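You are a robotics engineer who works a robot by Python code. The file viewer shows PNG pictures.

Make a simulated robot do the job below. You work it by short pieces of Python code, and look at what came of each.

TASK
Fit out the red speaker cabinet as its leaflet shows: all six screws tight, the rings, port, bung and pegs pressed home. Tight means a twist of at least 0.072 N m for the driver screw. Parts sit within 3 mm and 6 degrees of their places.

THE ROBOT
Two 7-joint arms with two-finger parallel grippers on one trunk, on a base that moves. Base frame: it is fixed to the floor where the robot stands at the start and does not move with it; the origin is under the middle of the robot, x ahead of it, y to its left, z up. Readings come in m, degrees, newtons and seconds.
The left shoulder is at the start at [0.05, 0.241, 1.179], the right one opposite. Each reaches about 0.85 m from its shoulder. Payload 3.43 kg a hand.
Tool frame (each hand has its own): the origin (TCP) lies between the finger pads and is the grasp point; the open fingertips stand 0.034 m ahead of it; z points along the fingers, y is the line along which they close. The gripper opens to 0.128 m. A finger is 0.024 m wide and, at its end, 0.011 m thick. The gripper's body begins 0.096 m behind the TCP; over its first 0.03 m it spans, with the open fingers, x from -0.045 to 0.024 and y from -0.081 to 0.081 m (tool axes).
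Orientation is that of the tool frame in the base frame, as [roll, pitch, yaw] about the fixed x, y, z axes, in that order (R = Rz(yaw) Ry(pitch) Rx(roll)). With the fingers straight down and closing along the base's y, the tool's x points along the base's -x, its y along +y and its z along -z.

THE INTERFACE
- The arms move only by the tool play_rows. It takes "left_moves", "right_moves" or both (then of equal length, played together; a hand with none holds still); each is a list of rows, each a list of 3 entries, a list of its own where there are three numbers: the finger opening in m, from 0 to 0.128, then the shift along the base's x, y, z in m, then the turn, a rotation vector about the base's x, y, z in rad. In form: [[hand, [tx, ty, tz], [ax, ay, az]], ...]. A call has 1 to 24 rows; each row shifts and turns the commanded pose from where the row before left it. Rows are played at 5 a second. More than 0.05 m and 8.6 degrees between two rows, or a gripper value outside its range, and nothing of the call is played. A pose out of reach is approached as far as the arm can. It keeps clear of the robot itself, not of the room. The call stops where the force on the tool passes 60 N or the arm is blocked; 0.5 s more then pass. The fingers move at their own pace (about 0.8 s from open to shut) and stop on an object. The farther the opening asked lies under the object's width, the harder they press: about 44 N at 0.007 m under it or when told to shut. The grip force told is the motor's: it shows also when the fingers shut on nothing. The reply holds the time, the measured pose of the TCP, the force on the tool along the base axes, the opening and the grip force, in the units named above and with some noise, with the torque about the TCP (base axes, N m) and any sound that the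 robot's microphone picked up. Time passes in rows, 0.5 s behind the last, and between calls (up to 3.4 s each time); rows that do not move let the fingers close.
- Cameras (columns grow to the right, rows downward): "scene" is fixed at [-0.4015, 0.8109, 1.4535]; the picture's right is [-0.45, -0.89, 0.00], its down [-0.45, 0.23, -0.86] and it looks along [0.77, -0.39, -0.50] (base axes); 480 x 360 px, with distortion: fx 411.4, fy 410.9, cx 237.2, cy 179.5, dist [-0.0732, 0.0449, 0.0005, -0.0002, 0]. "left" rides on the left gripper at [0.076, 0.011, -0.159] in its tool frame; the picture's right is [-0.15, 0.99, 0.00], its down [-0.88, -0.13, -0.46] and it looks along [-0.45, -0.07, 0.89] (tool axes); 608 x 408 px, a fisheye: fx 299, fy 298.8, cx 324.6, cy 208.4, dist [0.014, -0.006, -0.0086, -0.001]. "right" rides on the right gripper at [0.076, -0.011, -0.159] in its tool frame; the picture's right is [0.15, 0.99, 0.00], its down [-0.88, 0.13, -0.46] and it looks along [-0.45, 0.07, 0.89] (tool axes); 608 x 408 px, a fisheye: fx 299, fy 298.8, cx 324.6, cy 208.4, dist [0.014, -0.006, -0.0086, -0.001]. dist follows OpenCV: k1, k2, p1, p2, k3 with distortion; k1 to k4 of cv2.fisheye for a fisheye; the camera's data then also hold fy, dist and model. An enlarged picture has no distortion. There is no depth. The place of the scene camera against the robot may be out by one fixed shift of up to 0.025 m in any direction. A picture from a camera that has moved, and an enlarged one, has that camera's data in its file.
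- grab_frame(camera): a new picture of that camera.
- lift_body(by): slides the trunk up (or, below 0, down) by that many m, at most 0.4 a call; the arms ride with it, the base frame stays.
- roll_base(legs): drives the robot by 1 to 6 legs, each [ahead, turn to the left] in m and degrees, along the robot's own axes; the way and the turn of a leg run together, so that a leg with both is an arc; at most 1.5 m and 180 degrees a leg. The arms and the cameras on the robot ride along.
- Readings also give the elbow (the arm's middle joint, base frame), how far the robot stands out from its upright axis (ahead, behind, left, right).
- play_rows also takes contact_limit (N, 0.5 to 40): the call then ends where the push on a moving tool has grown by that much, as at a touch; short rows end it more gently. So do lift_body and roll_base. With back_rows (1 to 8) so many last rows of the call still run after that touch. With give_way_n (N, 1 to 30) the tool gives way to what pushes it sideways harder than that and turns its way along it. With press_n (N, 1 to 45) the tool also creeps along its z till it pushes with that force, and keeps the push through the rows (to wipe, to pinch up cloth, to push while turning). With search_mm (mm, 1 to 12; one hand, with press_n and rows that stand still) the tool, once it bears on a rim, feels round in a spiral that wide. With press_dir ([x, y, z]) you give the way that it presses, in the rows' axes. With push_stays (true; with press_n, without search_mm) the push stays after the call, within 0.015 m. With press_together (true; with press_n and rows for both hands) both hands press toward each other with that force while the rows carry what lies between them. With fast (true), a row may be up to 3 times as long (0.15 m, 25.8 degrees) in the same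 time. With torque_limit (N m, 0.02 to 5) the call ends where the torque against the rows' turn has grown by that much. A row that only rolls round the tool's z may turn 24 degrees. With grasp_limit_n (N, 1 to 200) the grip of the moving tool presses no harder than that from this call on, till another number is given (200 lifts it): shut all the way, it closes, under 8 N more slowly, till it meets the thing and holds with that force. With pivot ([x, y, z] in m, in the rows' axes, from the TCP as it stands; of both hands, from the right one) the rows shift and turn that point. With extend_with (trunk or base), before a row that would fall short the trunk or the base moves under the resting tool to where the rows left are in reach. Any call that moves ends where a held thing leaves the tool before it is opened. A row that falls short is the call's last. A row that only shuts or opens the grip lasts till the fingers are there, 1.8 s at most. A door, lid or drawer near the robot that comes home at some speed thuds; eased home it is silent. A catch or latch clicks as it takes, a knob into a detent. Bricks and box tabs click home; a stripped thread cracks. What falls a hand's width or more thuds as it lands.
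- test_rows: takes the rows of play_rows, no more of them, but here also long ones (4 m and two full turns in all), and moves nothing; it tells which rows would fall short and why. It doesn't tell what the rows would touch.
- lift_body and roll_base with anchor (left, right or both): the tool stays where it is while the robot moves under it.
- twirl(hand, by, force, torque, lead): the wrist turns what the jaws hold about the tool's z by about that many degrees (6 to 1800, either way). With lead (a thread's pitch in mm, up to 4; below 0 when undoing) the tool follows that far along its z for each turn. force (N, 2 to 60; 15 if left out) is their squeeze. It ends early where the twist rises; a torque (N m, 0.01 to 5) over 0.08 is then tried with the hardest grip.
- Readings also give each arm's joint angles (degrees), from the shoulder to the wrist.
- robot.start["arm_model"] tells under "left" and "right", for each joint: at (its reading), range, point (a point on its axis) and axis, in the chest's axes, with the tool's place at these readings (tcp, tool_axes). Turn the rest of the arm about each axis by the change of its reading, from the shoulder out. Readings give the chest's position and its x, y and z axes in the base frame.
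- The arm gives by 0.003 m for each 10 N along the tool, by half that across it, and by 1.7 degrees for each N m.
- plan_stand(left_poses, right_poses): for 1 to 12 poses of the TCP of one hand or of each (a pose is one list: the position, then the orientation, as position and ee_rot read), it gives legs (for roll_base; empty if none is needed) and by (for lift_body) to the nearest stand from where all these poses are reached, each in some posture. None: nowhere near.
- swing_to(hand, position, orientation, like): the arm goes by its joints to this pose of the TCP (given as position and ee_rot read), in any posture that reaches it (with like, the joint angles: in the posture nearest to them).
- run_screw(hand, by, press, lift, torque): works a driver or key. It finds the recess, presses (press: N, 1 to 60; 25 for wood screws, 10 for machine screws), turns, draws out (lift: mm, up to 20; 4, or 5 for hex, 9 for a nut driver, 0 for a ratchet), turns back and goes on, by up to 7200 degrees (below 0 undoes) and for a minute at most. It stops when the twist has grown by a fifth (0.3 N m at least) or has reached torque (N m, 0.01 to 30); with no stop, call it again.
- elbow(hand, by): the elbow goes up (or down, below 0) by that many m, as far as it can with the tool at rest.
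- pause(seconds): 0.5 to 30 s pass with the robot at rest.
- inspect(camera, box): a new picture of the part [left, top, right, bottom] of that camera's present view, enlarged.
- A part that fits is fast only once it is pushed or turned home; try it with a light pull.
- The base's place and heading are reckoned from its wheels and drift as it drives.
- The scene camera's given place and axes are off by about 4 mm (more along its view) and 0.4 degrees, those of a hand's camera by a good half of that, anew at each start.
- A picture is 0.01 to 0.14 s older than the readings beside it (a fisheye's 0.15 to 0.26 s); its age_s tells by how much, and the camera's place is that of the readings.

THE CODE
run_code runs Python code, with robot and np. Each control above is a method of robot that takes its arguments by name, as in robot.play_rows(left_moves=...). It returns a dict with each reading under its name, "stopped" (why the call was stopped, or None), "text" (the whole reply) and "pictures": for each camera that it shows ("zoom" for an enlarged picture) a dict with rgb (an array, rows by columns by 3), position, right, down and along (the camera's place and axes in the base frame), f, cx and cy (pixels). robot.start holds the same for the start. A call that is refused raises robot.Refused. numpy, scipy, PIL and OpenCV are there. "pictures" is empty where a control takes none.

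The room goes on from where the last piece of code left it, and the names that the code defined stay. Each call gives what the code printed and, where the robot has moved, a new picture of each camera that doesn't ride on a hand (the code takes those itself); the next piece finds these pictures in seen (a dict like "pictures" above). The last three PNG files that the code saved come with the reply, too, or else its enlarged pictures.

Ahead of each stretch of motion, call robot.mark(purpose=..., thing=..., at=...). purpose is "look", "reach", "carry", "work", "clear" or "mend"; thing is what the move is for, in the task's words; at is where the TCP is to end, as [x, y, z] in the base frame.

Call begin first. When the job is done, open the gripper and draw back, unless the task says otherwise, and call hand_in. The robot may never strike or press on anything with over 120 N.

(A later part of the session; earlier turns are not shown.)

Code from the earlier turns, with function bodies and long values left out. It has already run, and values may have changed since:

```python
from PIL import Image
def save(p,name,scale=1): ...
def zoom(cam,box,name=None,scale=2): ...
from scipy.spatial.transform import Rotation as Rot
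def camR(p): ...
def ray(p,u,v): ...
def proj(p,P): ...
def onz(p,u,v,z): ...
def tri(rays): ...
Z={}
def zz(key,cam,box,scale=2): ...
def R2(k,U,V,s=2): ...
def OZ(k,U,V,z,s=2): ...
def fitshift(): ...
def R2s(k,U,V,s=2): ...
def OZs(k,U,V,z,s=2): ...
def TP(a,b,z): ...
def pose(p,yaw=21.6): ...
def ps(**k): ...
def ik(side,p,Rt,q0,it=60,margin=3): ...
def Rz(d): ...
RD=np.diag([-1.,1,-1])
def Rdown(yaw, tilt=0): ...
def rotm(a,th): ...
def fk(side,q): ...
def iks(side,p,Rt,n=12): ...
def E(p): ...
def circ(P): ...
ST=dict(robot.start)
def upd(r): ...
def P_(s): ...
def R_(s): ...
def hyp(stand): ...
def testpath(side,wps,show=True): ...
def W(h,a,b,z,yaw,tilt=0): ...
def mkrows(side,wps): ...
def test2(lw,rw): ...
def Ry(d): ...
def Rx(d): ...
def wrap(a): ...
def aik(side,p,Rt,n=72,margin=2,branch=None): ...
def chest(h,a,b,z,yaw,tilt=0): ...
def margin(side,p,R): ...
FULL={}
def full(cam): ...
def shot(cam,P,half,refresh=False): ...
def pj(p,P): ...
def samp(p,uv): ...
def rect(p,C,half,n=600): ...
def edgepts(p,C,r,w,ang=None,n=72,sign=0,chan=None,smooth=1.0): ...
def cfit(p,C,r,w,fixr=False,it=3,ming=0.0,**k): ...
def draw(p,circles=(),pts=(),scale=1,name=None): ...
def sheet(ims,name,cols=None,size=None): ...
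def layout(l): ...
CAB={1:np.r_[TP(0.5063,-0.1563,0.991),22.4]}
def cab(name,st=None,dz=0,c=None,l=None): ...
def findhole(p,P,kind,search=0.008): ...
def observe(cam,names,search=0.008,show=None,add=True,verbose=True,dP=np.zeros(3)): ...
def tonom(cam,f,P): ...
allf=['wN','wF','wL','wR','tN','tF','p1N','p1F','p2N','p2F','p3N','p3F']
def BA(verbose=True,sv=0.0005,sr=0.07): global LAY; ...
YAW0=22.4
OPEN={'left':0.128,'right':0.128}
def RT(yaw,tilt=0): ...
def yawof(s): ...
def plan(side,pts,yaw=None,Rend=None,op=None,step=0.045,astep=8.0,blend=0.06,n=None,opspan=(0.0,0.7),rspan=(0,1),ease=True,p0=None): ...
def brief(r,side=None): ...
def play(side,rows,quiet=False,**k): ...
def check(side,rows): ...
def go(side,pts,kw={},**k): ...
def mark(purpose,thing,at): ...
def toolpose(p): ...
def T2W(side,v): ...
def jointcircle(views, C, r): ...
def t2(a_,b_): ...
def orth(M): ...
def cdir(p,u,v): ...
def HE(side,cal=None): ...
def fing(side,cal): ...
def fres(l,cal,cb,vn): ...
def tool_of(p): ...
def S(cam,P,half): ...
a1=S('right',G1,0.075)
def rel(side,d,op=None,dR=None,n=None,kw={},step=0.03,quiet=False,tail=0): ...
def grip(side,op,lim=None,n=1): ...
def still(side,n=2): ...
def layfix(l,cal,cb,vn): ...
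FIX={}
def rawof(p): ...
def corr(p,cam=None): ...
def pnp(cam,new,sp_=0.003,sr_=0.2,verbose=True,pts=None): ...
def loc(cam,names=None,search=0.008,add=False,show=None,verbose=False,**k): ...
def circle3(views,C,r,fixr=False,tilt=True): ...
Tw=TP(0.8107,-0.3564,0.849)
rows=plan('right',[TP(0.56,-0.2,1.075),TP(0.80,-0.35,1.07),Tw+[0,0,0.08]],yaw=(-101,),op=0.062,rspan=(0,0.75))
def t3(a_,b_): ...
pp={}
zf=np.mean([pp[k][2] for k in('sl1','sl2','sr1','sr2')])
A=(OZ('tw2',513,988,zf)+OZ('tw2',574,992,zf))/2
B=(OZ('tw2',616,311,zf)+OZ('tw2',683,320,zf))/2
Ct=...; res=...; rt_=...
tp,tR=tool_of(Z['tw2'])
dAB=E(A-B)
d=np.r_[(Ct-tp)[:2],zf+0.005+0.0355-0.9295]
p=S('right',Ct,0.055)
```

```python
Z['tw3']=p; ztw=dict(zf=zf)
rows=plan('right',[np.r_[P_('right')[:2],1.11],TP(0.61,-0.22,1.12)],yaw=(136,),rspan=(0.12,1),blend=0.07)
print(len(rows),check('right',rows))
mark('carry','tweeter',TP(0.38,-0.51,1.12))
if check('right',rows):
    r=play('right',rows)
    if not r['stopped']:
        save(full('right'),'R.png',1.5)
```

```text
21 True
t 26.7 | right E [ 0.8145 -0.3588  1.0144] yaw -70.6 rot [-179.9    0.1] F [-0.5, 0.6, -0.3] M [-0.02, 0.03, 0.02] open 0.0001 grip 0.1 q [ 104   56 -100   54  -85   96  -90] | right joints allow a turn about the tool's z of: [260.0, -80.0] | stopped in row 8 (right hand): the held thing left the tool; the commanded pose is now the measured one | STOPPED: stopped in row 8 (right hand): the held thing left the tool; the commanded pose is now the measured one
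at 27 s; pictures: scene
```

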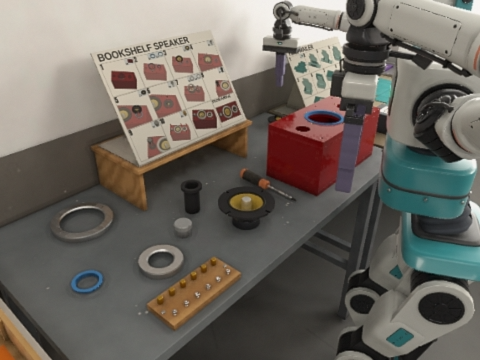

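```python
print(r['text'])
save(full('right'),'R.png',1.5)
save(S('right',Ct,0.08),'a.png',1.5); save(S('scene',Ct,0.08),'b.png',2)
```

```text
time: 26.7
left_position: [0.0716, 0.3449, 1.1377]
left_ee_rot: [180.0, 0.1, -135.5]
left_ft_force: [-0.4, -0.3, -0.2]
left_moment: [0.02, 0.05, -0.01]
left_opening: 0.1281
left_grip_force: 0.1
left_joint angles: [32.6, 121.0, 8.1, 137.4, -40.1, 96.2, -136.7]
left_elbow: [-0.2267, 0.3247, 1.3258]
right_position: [0.8898, -0.0213, 1.0144]
right_ee_rot: [-179.9, 0.1, 131.8]
right_ft_force: [-0.5, 0.6, -0.3]
right_moment: [-0.02, 0.03, 0.02]
right_opening: 0.0001
right_grip_force: 0.1
right_joint angles: [103.5, 56.2, -99.9, 54.1, -84.9, 95.6, -89.9]
right_elbow: [0.6541, -0.2044, 1.2198]
right joints allow a turn about the tool's z of: [260.0, -80.0]
trunk travel left (down, up): [-0.35, 0.051]
robot x, y, heading: [0.1433, -0.0185, 44.5]
stands out: [0.598, 0.28, 0.579, 0.567]
chest position: [0.1451, -0.0209, 1.1783]
chest axes: [[0.7141, 0.7001, -0.0003], [-0.7001, 0.7141, 0.0006], [0.0006, -0.0002, 1.0]]
stopped in row 8 (right hand): the held thing left the tool; the commanded pose is now the measured one
at 27 s; pictures: R.png, a.png, b.png
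```

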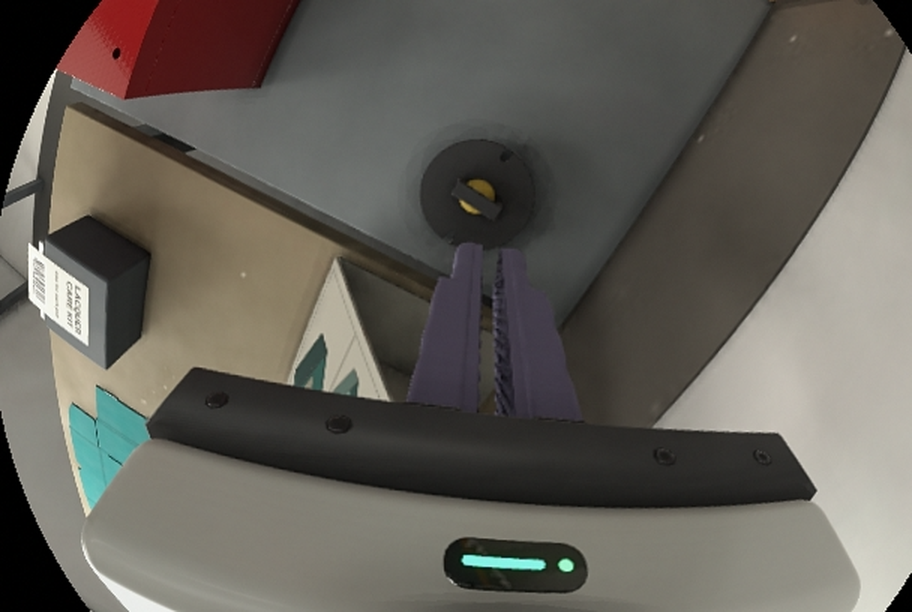

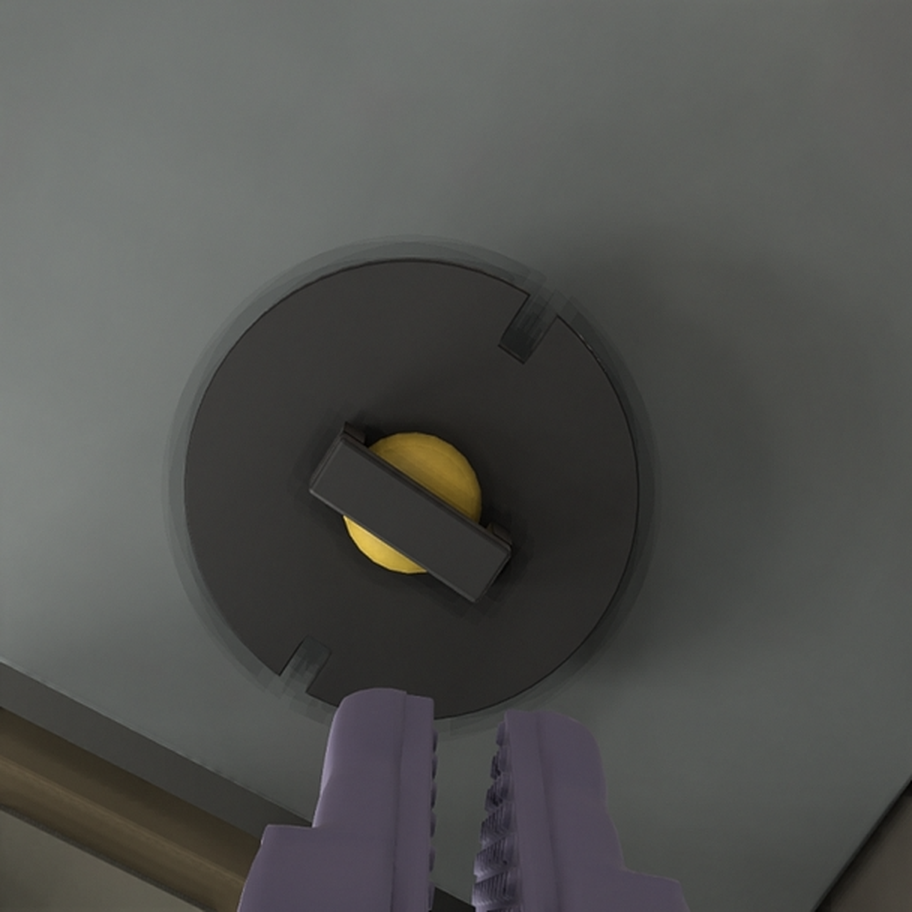

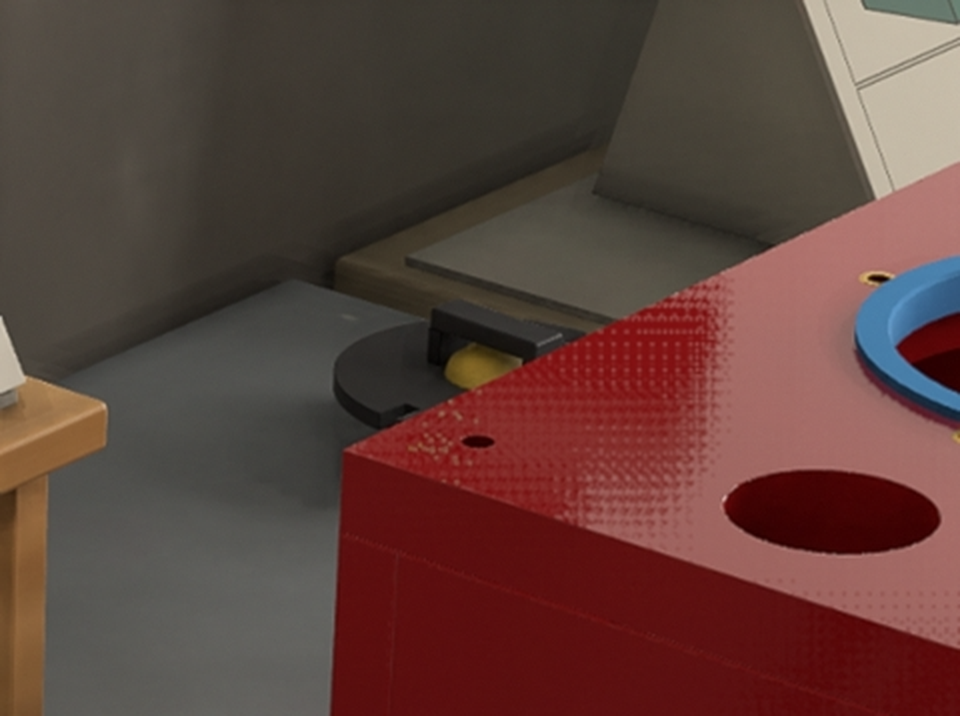

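```python
p=Z['tw3']; tp,tR=tool_of(p); print('tool z',tp[2])
def uvz(p,U,V,z,s): return onz(p,(U+.5)/s-.5,(V+.5)/s-.5,z)
for z in [0.862,0.8665,0.87]:
    a_,b_=uvz(p,303,587,z,1.5),uvz(p,604,626,z,1.5); c_,d_=uvz(p,314,503,z,1.5),uvz(p,621,541,z,1.5)
    print(z,np.linalg.norm(a_-b_),np.linalg.norm(c_-d_),np.linalg.norm(a_-c_),tR.T@((a_+b_+c_+d_)/4-tp))
A=(uvz(p,406,745,zf,1.5)+uvz(p,446,748,zf,1.5))/2; B=(uvz(p,478,256,zf,1.5)+uvz(p,526,262,zf,1.5))/2; print('slot ends',np.linalg.norm(A-B),tR.T@((A+B)/2-tp))
q=S('right',Ct,0.08); A=(uvz(q,304,637,zf,1.5)+uvz(q,332,653,zf,1.5))/2; B=(uvz(q,499,346,zf,1.5)+uvz(q,524,363,zf,1.5))/2; dAB=E(A-B)
print('now',E((A+B)/2),np.linalg.norm(A-B),np.degrees(np.arctan2(dAB[1],dAB[0])),'before',E(Ct))
im=draw(p,scale=3).crop((500,750,1500,1400)); im.save('a.png')
save(S('scene',TP(0.81,-0.356,0.86),0.02),'b.png',2)
```

```text
tool z 0.888924439579
0.862 0.03672102455106762 0.0365095202067426 0.010835516710628207 [-0.     -0.0001  0.0269]
0.8665 0.03583306300699348 0.03562667310940464 0.010573499997673185 [ 0.0018 -0.0004  0.0224]
0.87 0.03514242625049129 0.03494001425591948 0.010369709220930412 [ 0.0032 -0.0006  0.0189]
slot ends 0.06561342221413197 [ 0.0009 -0.0002  0.0394]
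now [ 0.8025 -0.3579  0.8495] 0.06460526080060876 -96.80243753927058 before [ 0.8095 -0.3562  0.8495]
at 27 s; pictures: a.png, b.png
```

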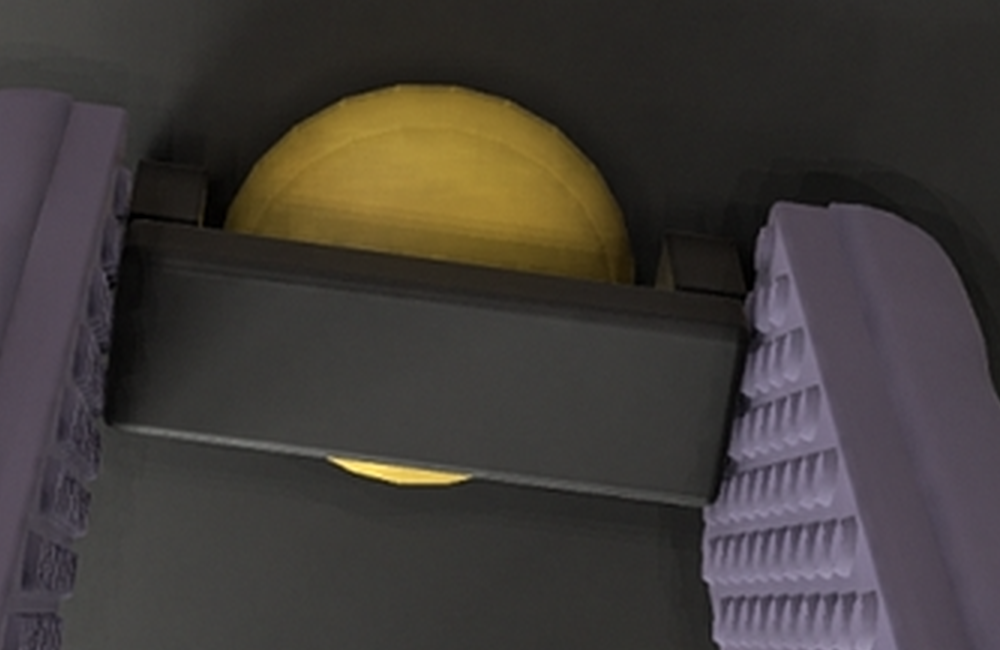

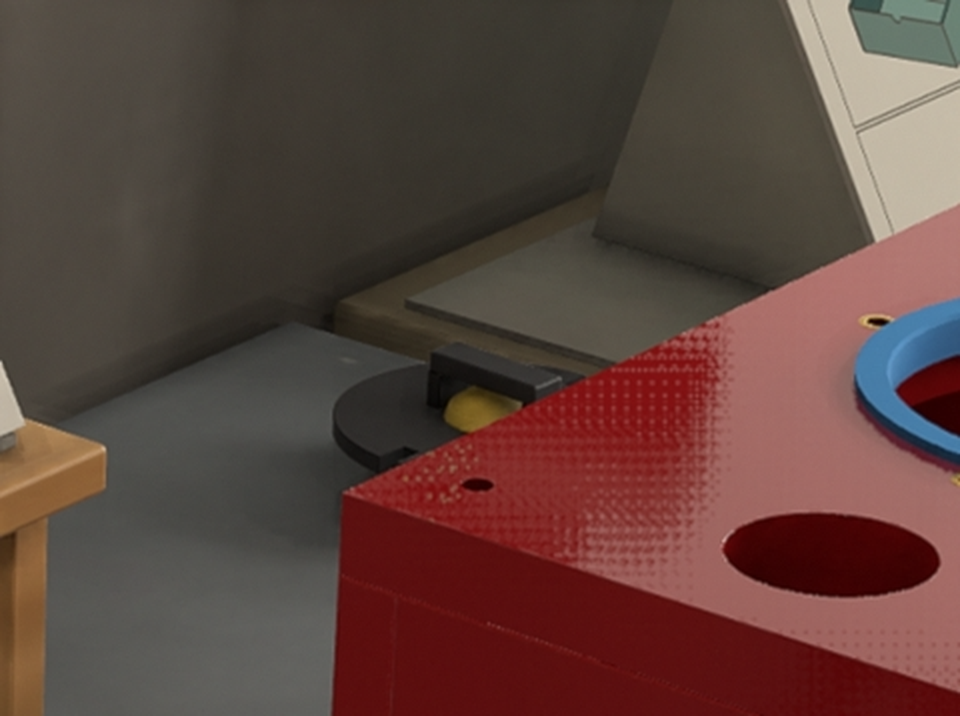

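```python
n_=zoom('scene',[235,105,300,155])
A_=Image.fromarray(Z['St']['rgb']).crop((200,30,400,150)).resize((800,480),Image.LANCZOS); B_=Image.fromarray(n_['rgb']).crop((200,30,400,150)).resize((800,480),Image.LANCZOS)
sheet([A_,B_],'a.png',cols=1)
q=S('right',Ct,0.08); print(q['age_s'],q['position'],P_('right'))
print([ (k,v) for k,v in seen['scene'].items() if k!='rgb'])
```

```text
0.243 [0.8296 0.0281 1.1734] [ 0.8898 -0.0213  1.0144]
[('position', array([-0.4016,  0.8107,  1.4535])), ('right', array([-0.4528, -0.8916,  0.    ])), ('down', array([-0.4477,  0.2273, -0.8648])), ('along', array([ 0.7711, -0.3915, -0.5021])), ('f', 411.4), ('cx', 237.2), ('cy', 179.5), ('fy', 410.9), ('dist', array([-0.0732,  0.0449,  0.0005, -0.0002,  0.    ])), ('model', 'radial'), ('age_s', 0.087)]
at 27 s; pictures: a.png
```

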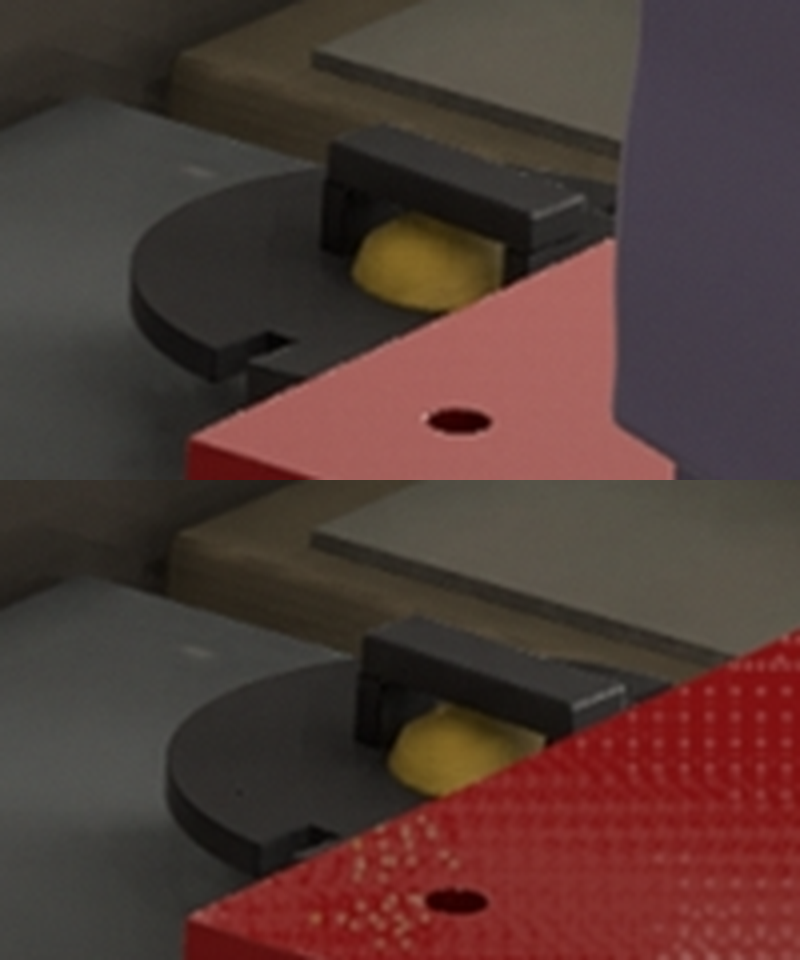

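```python
Ct=(A+B)/2
mark('mend','tweeter',Ct+[0,0,0.036])
OPEN['right']=0.05
go('right',[Ct+[0,0,0.13],Ct+[0,0,0.06]],yaw=-96.6,kw=dict(grasp_limit_n=200,quiet=True))
play('right',still('right',1))
p=S('right',Ct,0.055); Z['tw4']=p; save(p,'a.png',2)
save(S('scene',Ct+[0,0,0.02],0.03),'b.png',2)
```

```text
t 28.4 | right E [ 0.8012 -0.3562  0.9104] yaw -96.6 rot [179.9   0.4] F [-0.3, 1.2, 0.3] M [0.01, 0.03, -0.01] open 0.0499 grip 0.1 q [  92   60 -101   61  -85   83  -61] | left_mean force: [0.0, 0.13, -0.09] | right_mean force: [0.22, -0.05, 0.45] | right joints allow a turn about the tool's z of: [230.0, -110.0]
at 28 s; pictures: scene, a.png, b.png
```

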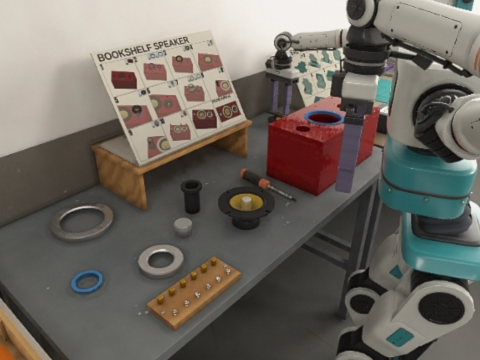

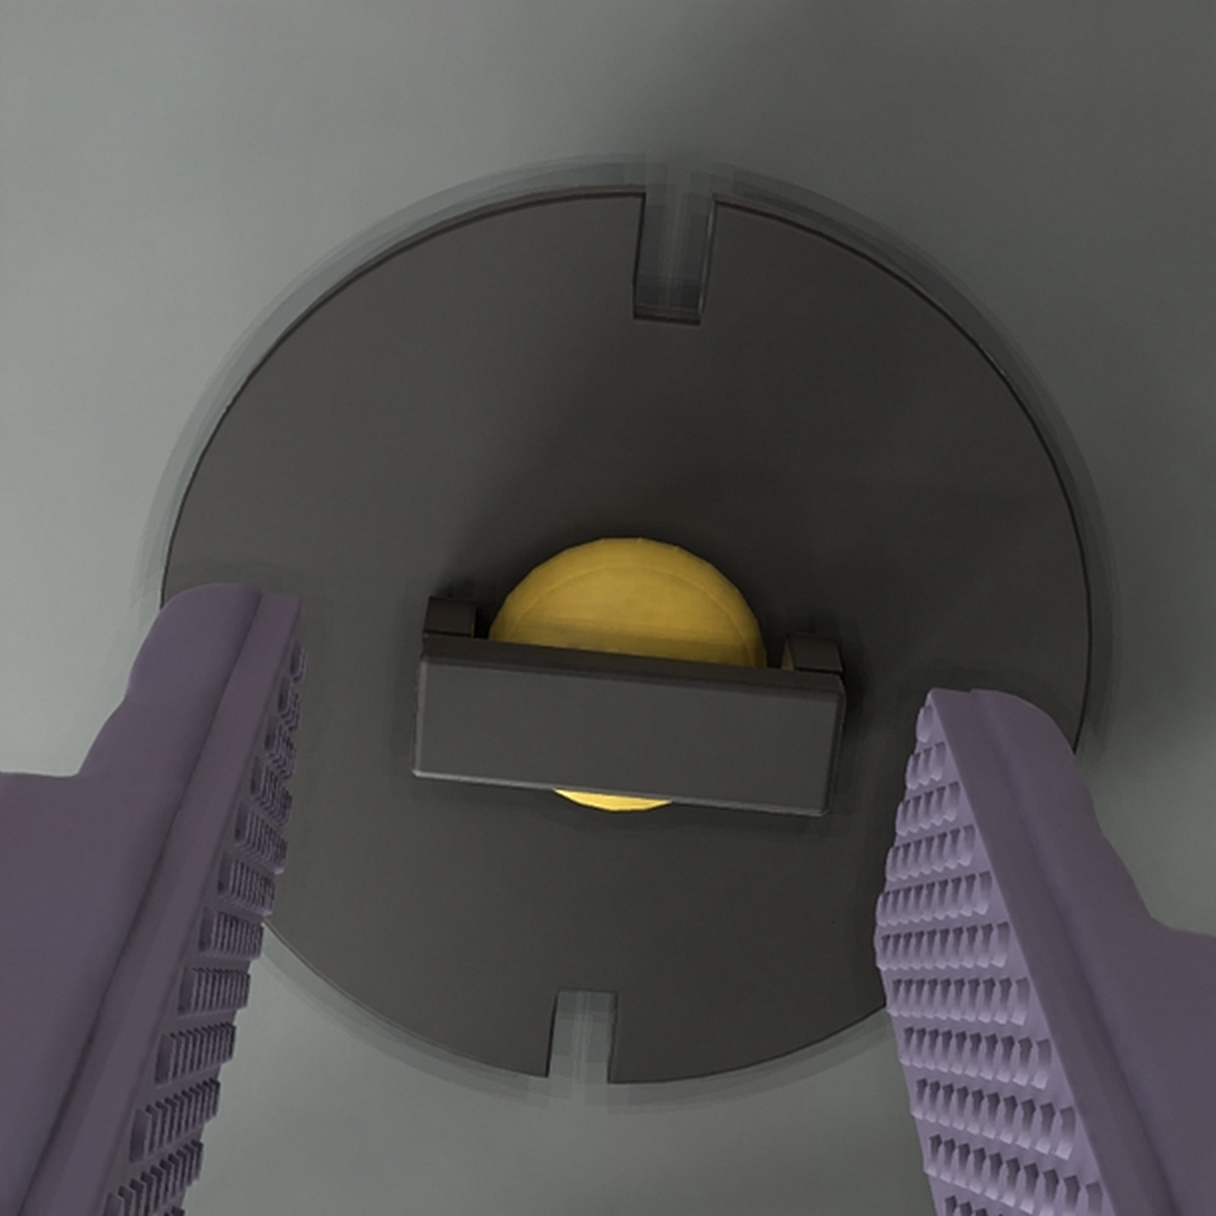

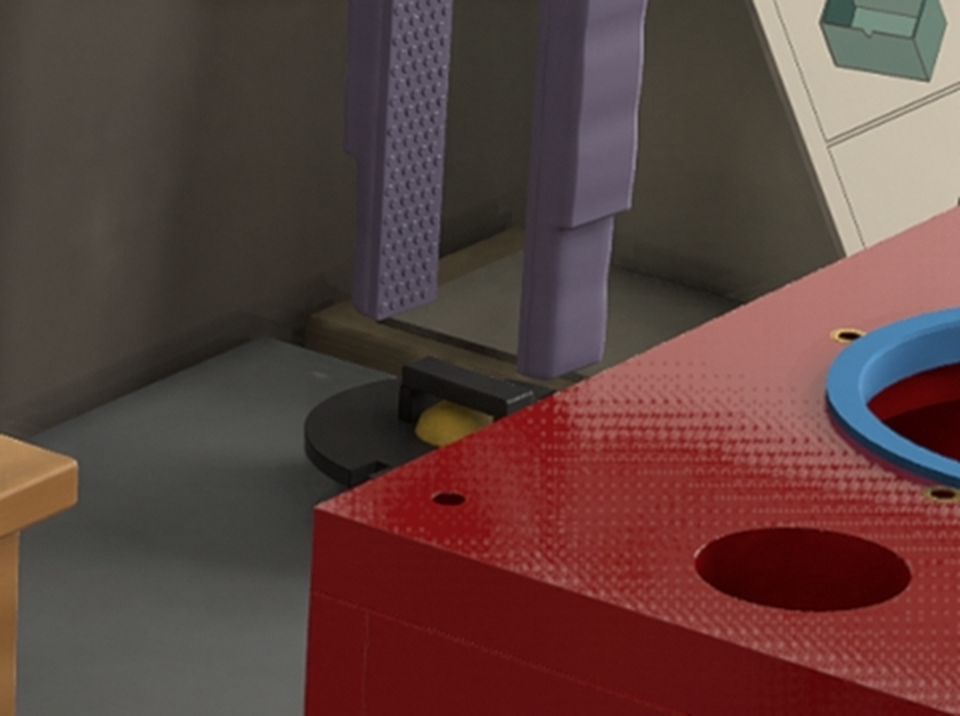

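```python
sp=S('scene',Ct+[0,0,0.02],0.03); tp,tR=tool_of(p); offs=[]
for v,(U,V) in (([0.012,0.0254,0.034],(378,319.5)),([-0.012,0.0254,0.034],(436.5,303))):
    F=tp+tR@np.array(v); o,d=ray(sp,U/2-.25,V/2-.25); offs.append((np.eye(3)-np.outer(d,d))@(F-o))
print(np.array(offs)*1000, E(tR[:,1]))
sq=dict(sp); sq['position']=sp['position']+np.mean(offs,0); Z['sq']=sq
for n,a_,b_ in [('top far+',(403,366),(845,683)),('top far-',(426,358),(828,812)),('top near+',(508,401),(421,655)),('top near-',(533,394),(413,772)),('post base far',(399,417),(838,637)),('slot in far',(374,462),(700,323))]:
    P,e=tri([R2('sq',*a_),R2('tw4',*b_)]); print(n,tR.T@(P-tp),P[2],e)
```

```text
[[ 0.9575  0.3427  1.6879]
 [ 1.1589 -0.1404  2.8373]] [ 0.9934 -0.1145  0.0006]
top far+ [0.0065 0.0205 0.0469] 0.8643892960928997 [0.3, 0.3]
top far- [-0.0055  0.022   0.048 ] 0.8633467449604699 [0.5, 0.5]
top near+ [ 0.0038 -0.0163  0.047 ] 0.8643075618173918 [0.1, 0.1]
top near- [-0.0073 -0.0156  0.048 ] 0.8633095561834238 [0.1, 0.1]
post base far [0.0058 0.0215 0.0623] 0.8489725527734301 [0.2, 0.2]
slot in far [0.0325 0.0046 0.0631] 0.8479947493855616 [0.5, 0.5]
at 28 s; pictures: 284_zoom.png
```

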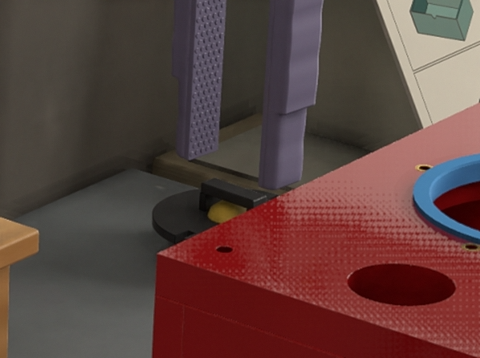

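```python
A=(OZ('tw4',557,991,0.8485)+OZ('tw4',617,993,0.8485))/2; B=(OZ('tw4',634,317,0.8485)+OZ('tw4',700,323,0.8485))/2; Ct=(A+B)/2; dAB=A-B
dy=float(wrap(np.degrees(np.arctan2(dAB[1],dAB[0]))-np.degrees(np.arctan2(-tR[1,0],-tR[0,0]))))
v=tR.T@(Ct-tp); print(v,dy,np.linalg.norm(dAB))
tilt=np.cross(tR[:,2],[0,0,-1]); print(np.degrees(tilt))
d=np.r_[(Ct-tp)[:2],-(0.0627-0.034-0.002)]
rel('right',d,dR=np.array([0,0,np.radians(dy)])+0.5*tilt,n=3,tail=1)
p0=S('right',Ct,0.055)
play('right',[[0.028,[0,0,0],[0,0,0]]]*2)
p1=S('right',Ct,0.055)
play('right',[[0.028,[0,0,0.002],[0,0,0]]]*2+still('right',3))
p2=S('right',Ct,0.055)
sheet([draw(p0),draw(p1),draw(p2),draw(S('scene',Ct+[0,0,0.02],0.03),scale=1.26)],'a.png',cols=2)
```

```text
[-0.0011  0.0026  0.0628] 2.0963227375188467 0.06649423736821992
[0.286  0.1146 0.    ]
t 29.5 | right E [ 0.8032 -0.3571  0.8829] yaw -94.6 rot [-179.9   -0.3] F [-0.2, 0.3, 0.7] M [-0.01, 0.02, 0.02] open 0.0499 grip 0.1 q [  89   59 -101   59  -84   80  -64] | right joints allow a turn about the tool's z of: [230.0, -100.0]
t 30.5 | right E [ 0.8031 -0.358   0.8827] yaw -94.5 rot [179.7   0. ] F [0.0, -0.6, 0.0] M [-0.01, 0.02, -0.02] open 0.0377 grip 42.1 q [  89   59 -101   59  -84   79  -64] | left_mean force: [0.06, 0.04, 0.01] | right_mean force: [0.0, 0.0, 0.01] | right joints allow a turn about the tool's z of: [230.0, -100.0]
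t 31.6 | right E [ 0.8032 -0.3587  0.8862] yaw -94.5 rot [179.7   0. ] F [-0.2, -0.2, -2.3] M [-0.03, -0.01, -0.01] open 0.0377 grip 42.3 q [  89   59 -101   60  -85   80  -63] | left_mean force: [-0.17, -0.16, -0.12] | right_mean force: [0.54, -0.2, -2.82] | right joints allow a turn about the tool's z of: [230.0, -100.0]
at 32 s; pictures: scene, a.png
```

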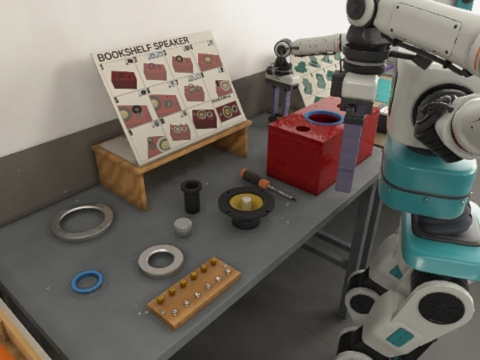

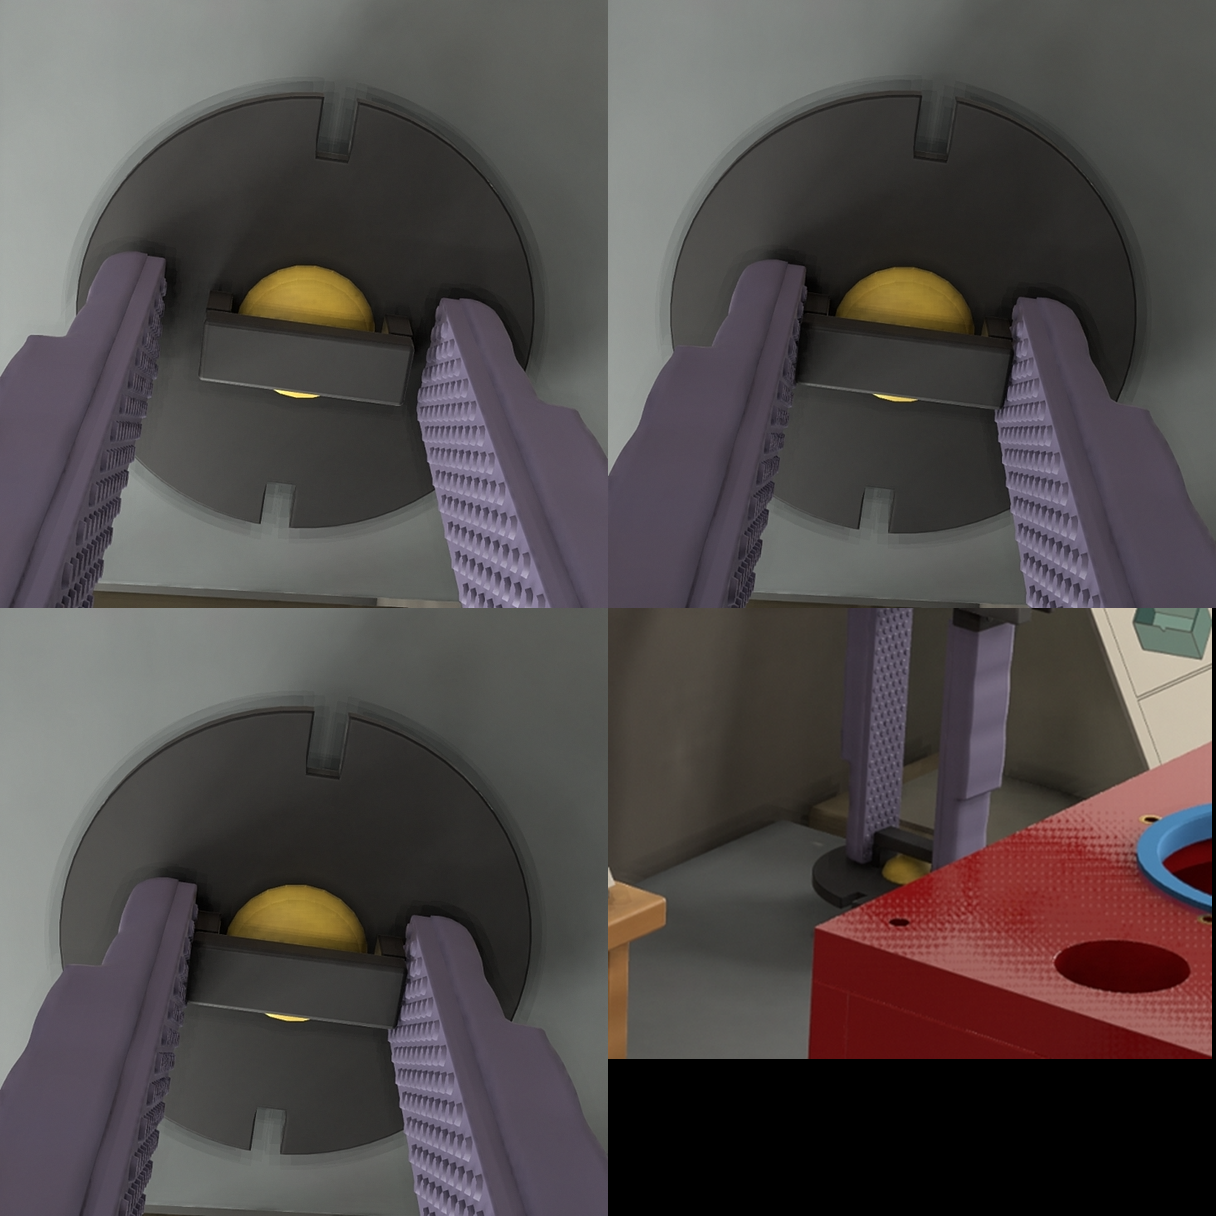

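```python
def intool(p):
    t,M=HE(p['cam']); q=dict(p); Fm=RD  # a frame with z up: base-like frame fixed to the tool
    q['position']=Fm@t; q['right'],q['down'],q['along']=(Fm@M).T; return q
def twfit(p,z=-0.0365):
    q=intool(p); C,r_,res,fr,Q=cfit(q,np.array([0.001,0,z]),0.0435,0.002,ang=np.r_[np.arange(100,172,1.5),np.arange(190,260,1.5),np.arange(-22,-8,1.5),np.arange(8,22,1.5)],smooth=0.7)
    return np.round(C*1000,2),round(r_*1000,2),round(res,2)
print(twfit(p1),twfit(p2))
r=upd(robot.pause(seconds=1.0)); FULL.clear(); brief(r,'right')
p3=S('right',Ct,0.055); print(twfit(p3))
```

```text
(array([ -0.31,  -0.17, -36.5 ]), np.float64(43.81), 0.04) (array([ -0.32,  -0.18, -36.5 ]), np.float64(43.81), 0.03)
t 32.6 | right E [ 0.8033 -0.3585  0.8862] yaw -94.5 rot [179.7   0. ] F [0.1, -0.3, -2.3] M [0.0, 0.03, 0.01] open 0.0377 grip 41.8 q [  89   59 -101   60  -85   80  -63] | left_mean force: [-0.03, 0.08, 0.02] | right_mean force: [-0.17, -0.12, -2.67]
(array([ -0.38,  -0.23, -36.5 ]), np.float64(43.76), 0.04)
at 33 s; pictures: scene, 299_zoom.png
```

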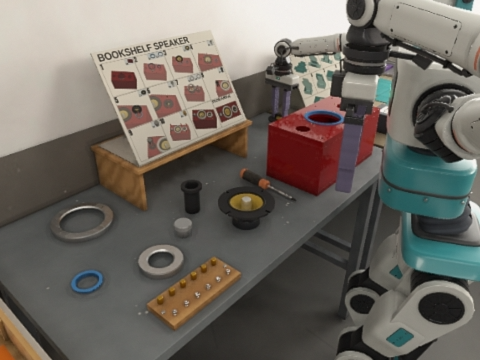

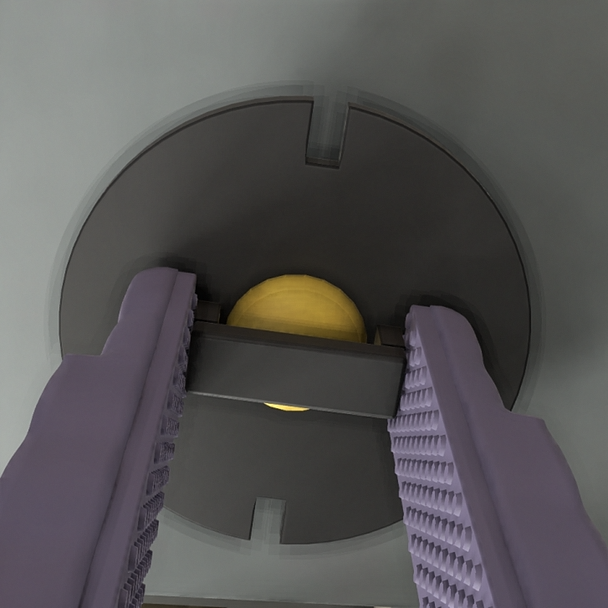

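```python
print([twfit(S('right',Ct+np.array([dx,0,0]),hh)) for dx,hh in [(0,0.055),(0.001,0.052),(0.002,0.058)]])
r=upd(robot.pause(seconds=3.0)); FULL.clear(); brief(r,'right')
print([twfit(S('right',Ct+np.array([dx,0,0]),hh)) for dx,hh in [(0,0.055),(0.001,0.052),(0.002,0.058)]])
```

```text
[(array([ -0.38,  -0.22, -36.5 ]), np.float64(43.76), 0.04), (array([ -0.33,  -0.18, -36.5 ]), np.float64(43.81), 0.04), (array([ -0.33,  -0.18, -36.5 ]), np.float64(43.81), 0.03)]
t 35.6 | right E [ 0.8033 -0.3586  0.8862] yaw -94.5 rot [179.7   0. ] F [0.1, 0.2, -2.5] M [-0.01, -0.01, 0.0] open 0.0377 grip 41.7 q [  89   59 -101   60  -85   80  -63] | left_mean force: [0.07, 0.02, -0.02] | right_mean force: [-0.1, -0.11, -2.74]
[(array([ -0.38,  -0.21, -36.5 ]), np.float64(43.76), 0.04), (array([ -0.33,  -0.19, -36.5 ]), np.float64(43.81), 0.04), (array([ -0.33,  -0.18, -36.5 ]), np.float64(43.81), 0.03)]
at 36 s; pictures: scene, 306_zoom.png, 307_zoom.png, 308_zoom.png
```

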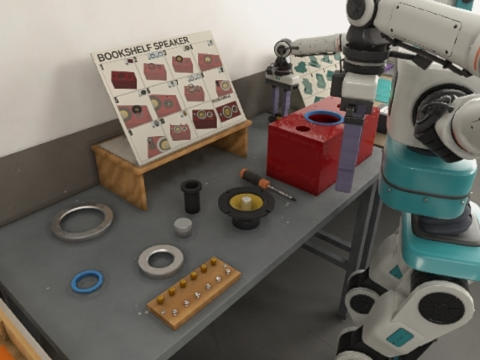

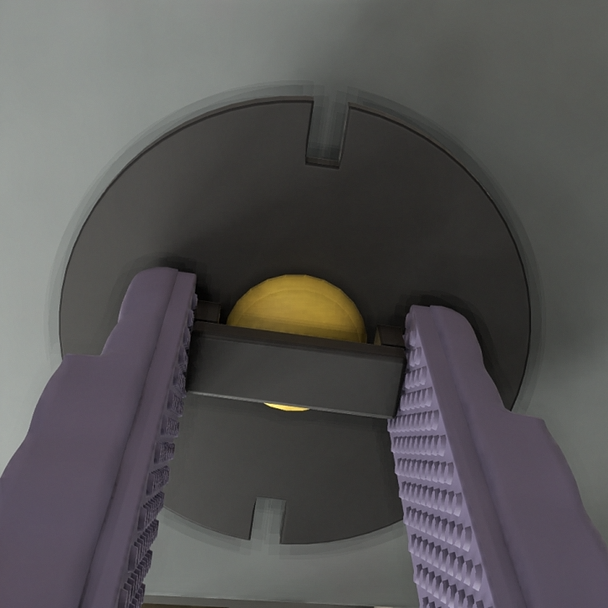

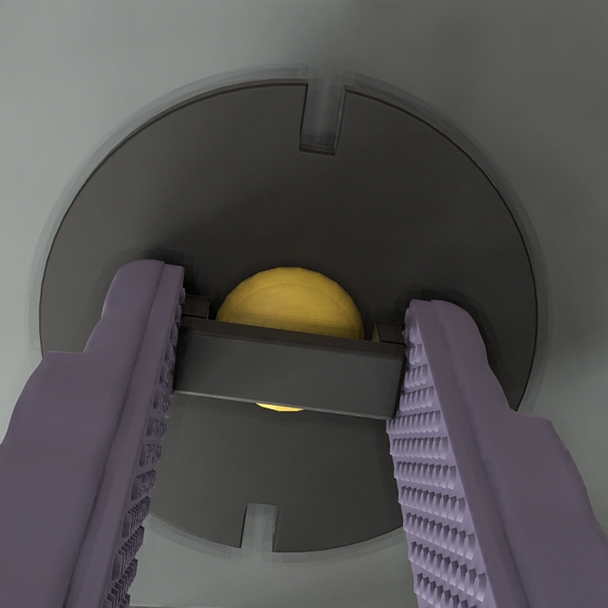

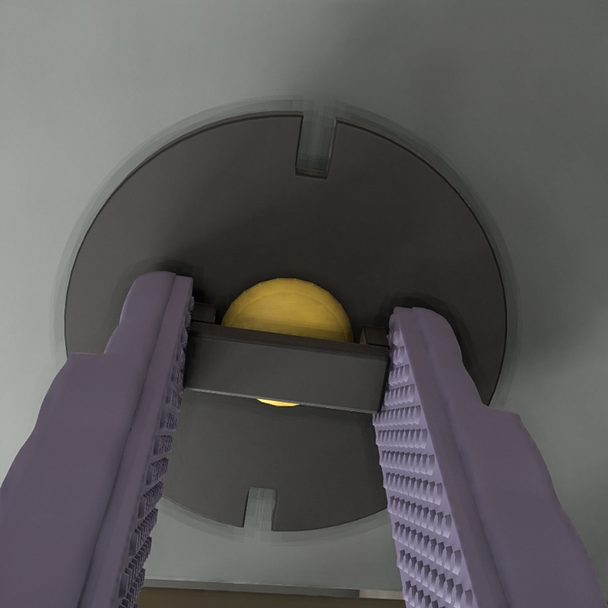

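```python
def plan(side,pts,yaw=None,Rend=None,op=None,step=0.045,astep=8.0,blend=0.06,n=None,opspan=(0.0,0.7),rspan=(0,1),ramp=(2,3),p0=None):
    p0=P_(side) if p0 is None else p0; R0=R_(side); P=[p0]+[np.array(p,float) for p in pts]; dense=[P[0]]
    for i in range(1,len(P)-1):
        a=P[i]-P[i-1]; b=P[i+1]-P[i]; la,lb=np.linalg.norm(a),np.linalg.norm(b)
        A=P[i]-a/la*min(blend,la*(0.5 if i>1 else 0.7)); B=P[i]+b/lb*min(blend,lb*(0.5 if i<len(P)-2 else 0.7))
        for t in np.linspace(0,1,12): dense.append((1-t)**2*A+2*t*(1-t)*P[i]+t*t*B)
    dense.append(P[-1]); dense=np.array(dense); s=np.r_[0,np.cumsum(np.linalg.norm(np.diff(dense,axis=0),axis=1))]; Ltot=s[-1]
    if yaw is not None:
        y0=yawof(side); dy=yaw[0] if isinstance(yaw,tuple) else float(wrap(yaw-y0)); Rend=RT(y0+dy) if Rend is None else Rend
    else: dy=0.0
    rv=np.zeros(3) if Rend is None else Rot.from_matrix(Rz(-dy)@Rend@R0.T).as_rotvec()
    N=n or 1
    while True:
        i=np.arange(N); w=np.minimum(1,np.minimum((i+1)/(ramp[0]+.5),(N-i)/(ramp[1]+.5)))
        f=np.r_[0,np.cumsum(w)]/w.sum(); g=np.clip((f-rspan[0])/(rspan[1]-rspan[0]),0,1)
        if rspan!=(0,1): g=0.6*g+0.4*(g*g*(3-2*g))
        Q=np.stack([np.interp(f*Ltot,s,dense[:,k]) for k in range(3)],1)
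        Rs=[Rz(dy*x)@Rot.from_rotvec(rv*x).as_matrix() for x in g]
        dr=[Rot.from_matrix(Rs[i+1]@Rs[i].T).as_rotvec() for i in range(N)]; dp=np.diff(Q,axis=0)
        if np.linalg.norm(dp,axis=1).max()<=step and np.degrees(np.linalg.norm(dr,axis=1).max())<=astep: break
        N+=1
    o0=OPEN[side]; o1=o0 if op is None else op
    return [[float(o1 if f[i+1]>opspan[0] else o0),[float(x) for x in dp[i]],[float(x) for x in dr[i]]] for i in range(N)]
rows=plan('right',[np.r_[P_('right')[:2],1.105],TP(0.61,-0.22,1.115)],yaw=(110,),rspan=(0.15,1),blend=0.07,ramp=(5,3))
print(len(rows),check('right',rows))
mark('carry','tweeter',TP(0.38,-0.51,1.115))
r=play('right',rows)
print(twfit(S('right',T2W('right',[0,0,0.036]),0.053)))
save(full('right'),'R.png',1.5)
```

```text
23 True
t 40.6 | right E [ 0.6088 -0.2208  1.1168] yaw 15.2 rot [-179.7    0.1] F [-0.3, -0.4, -2.0] M [0.0, -0.01, 0.01] open 0.0377 grip 42.1 q [ 117   64  -90  108  -71  109 -126] | right joints allow a turn about the tool's z of: [300.0, -40.0]
(array([ -0.27,  -0.09, -36.5 ]), np.float64(43.74), 0.05)
at 41 s; pictures: scene, R.png
```

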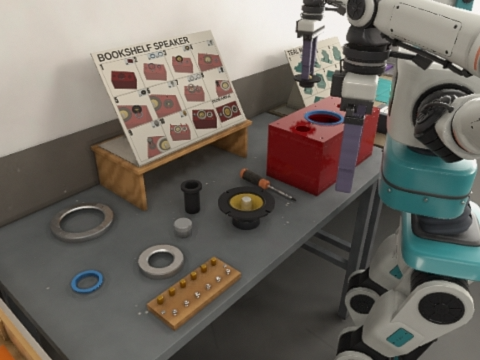

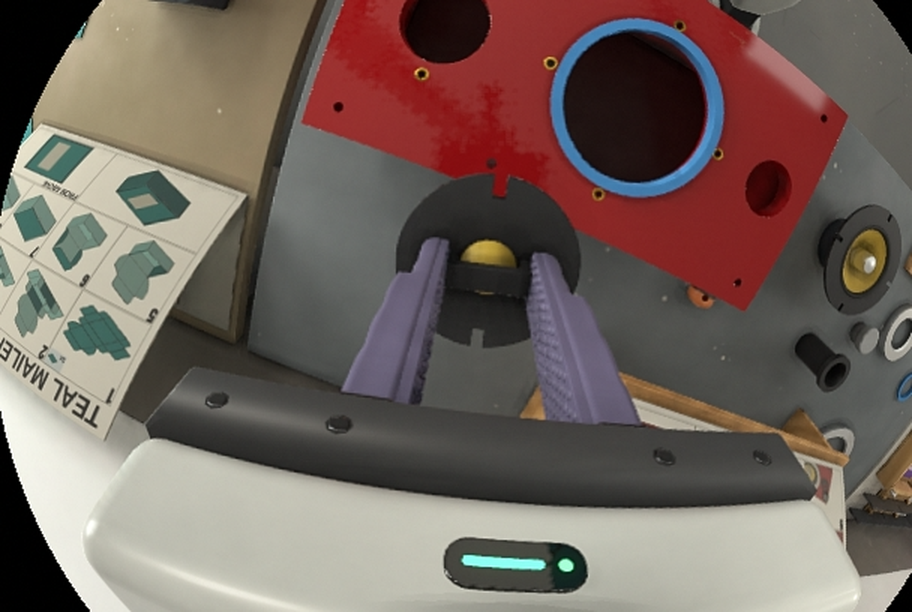

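```python
observe('right',allf,verbose=False); BA(sv=0.0012,sr=0.15,verbose=False)
mark('reach','small gasket ring',[0.322,0.79,0.862])
r=upd(robot.roll_base(legs=[[0,-42.0]])); FULL.clear(); FIX.clear(); brief(r); print(ST['robot x, y, heading'],ST['chest position'])
STAND=2; CAB[2]=CAB[1].copy()
save(full('left'),'L.png',1.5); save(full('right'),'R.png',1.5)
print(twfit(S('right',T2W('right',[0,0,0.036]),0.053)))
observe('right',allf,search=0.012,show='a.png');
```

```text
t 43.0 | left E [0.4296 0.1422 1.1386] yaw -21.1 rot [179.9  -0.1] F [-0.5, -0.6, 0.3] M [-0.03, 0.01, -0.02] open 0.1281 grip 0.0 q [  32  121    8  137  -40   96 -137] | right E [ 0.378  -0.5134  1.1175] yaw -28.0 rot [-179.6    0.1] F [-0.2, -0.2, -2.6] M [-0.02, 0.01, 0.01] open 0.0377 grip 42.7 q [ 117   64  -90  108  -71  109 -126]
[0.1462, -0.0227, 1.1] [0.1441, -0.0213, 1.1793]
(array([ -0.42,  -0.31, -36.5 ]), np.float64(43.86), 0.15)
wR [-1.1 -5.7] r 4.18 res 0.02 fr 1.00 sc 214 True
tN [-1.9 -4.8] r 4.18 res 0.02 fr 1.00 sc 221 True
tF [-2. -6.] r 4.18 res 0.02 fr 1.00 sc 206 True
p2N [-1.  -4.6] r 3.32 res 0.02 fr 1.00 sc 114 True
p2F [-1.7 -7.1] r 3.31 res 0.03 fr 1.00 sc 101 True
p3N [-2.4 -4.2] r 3.36 res 0.02 fr 1.00 sc 98 True
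p3F [-2.9 -6.6] r 3.33 res 0.03 fr 1.00 sc 104 True
at 43 s; pictures: scene, L.png, R.png, a.png
```

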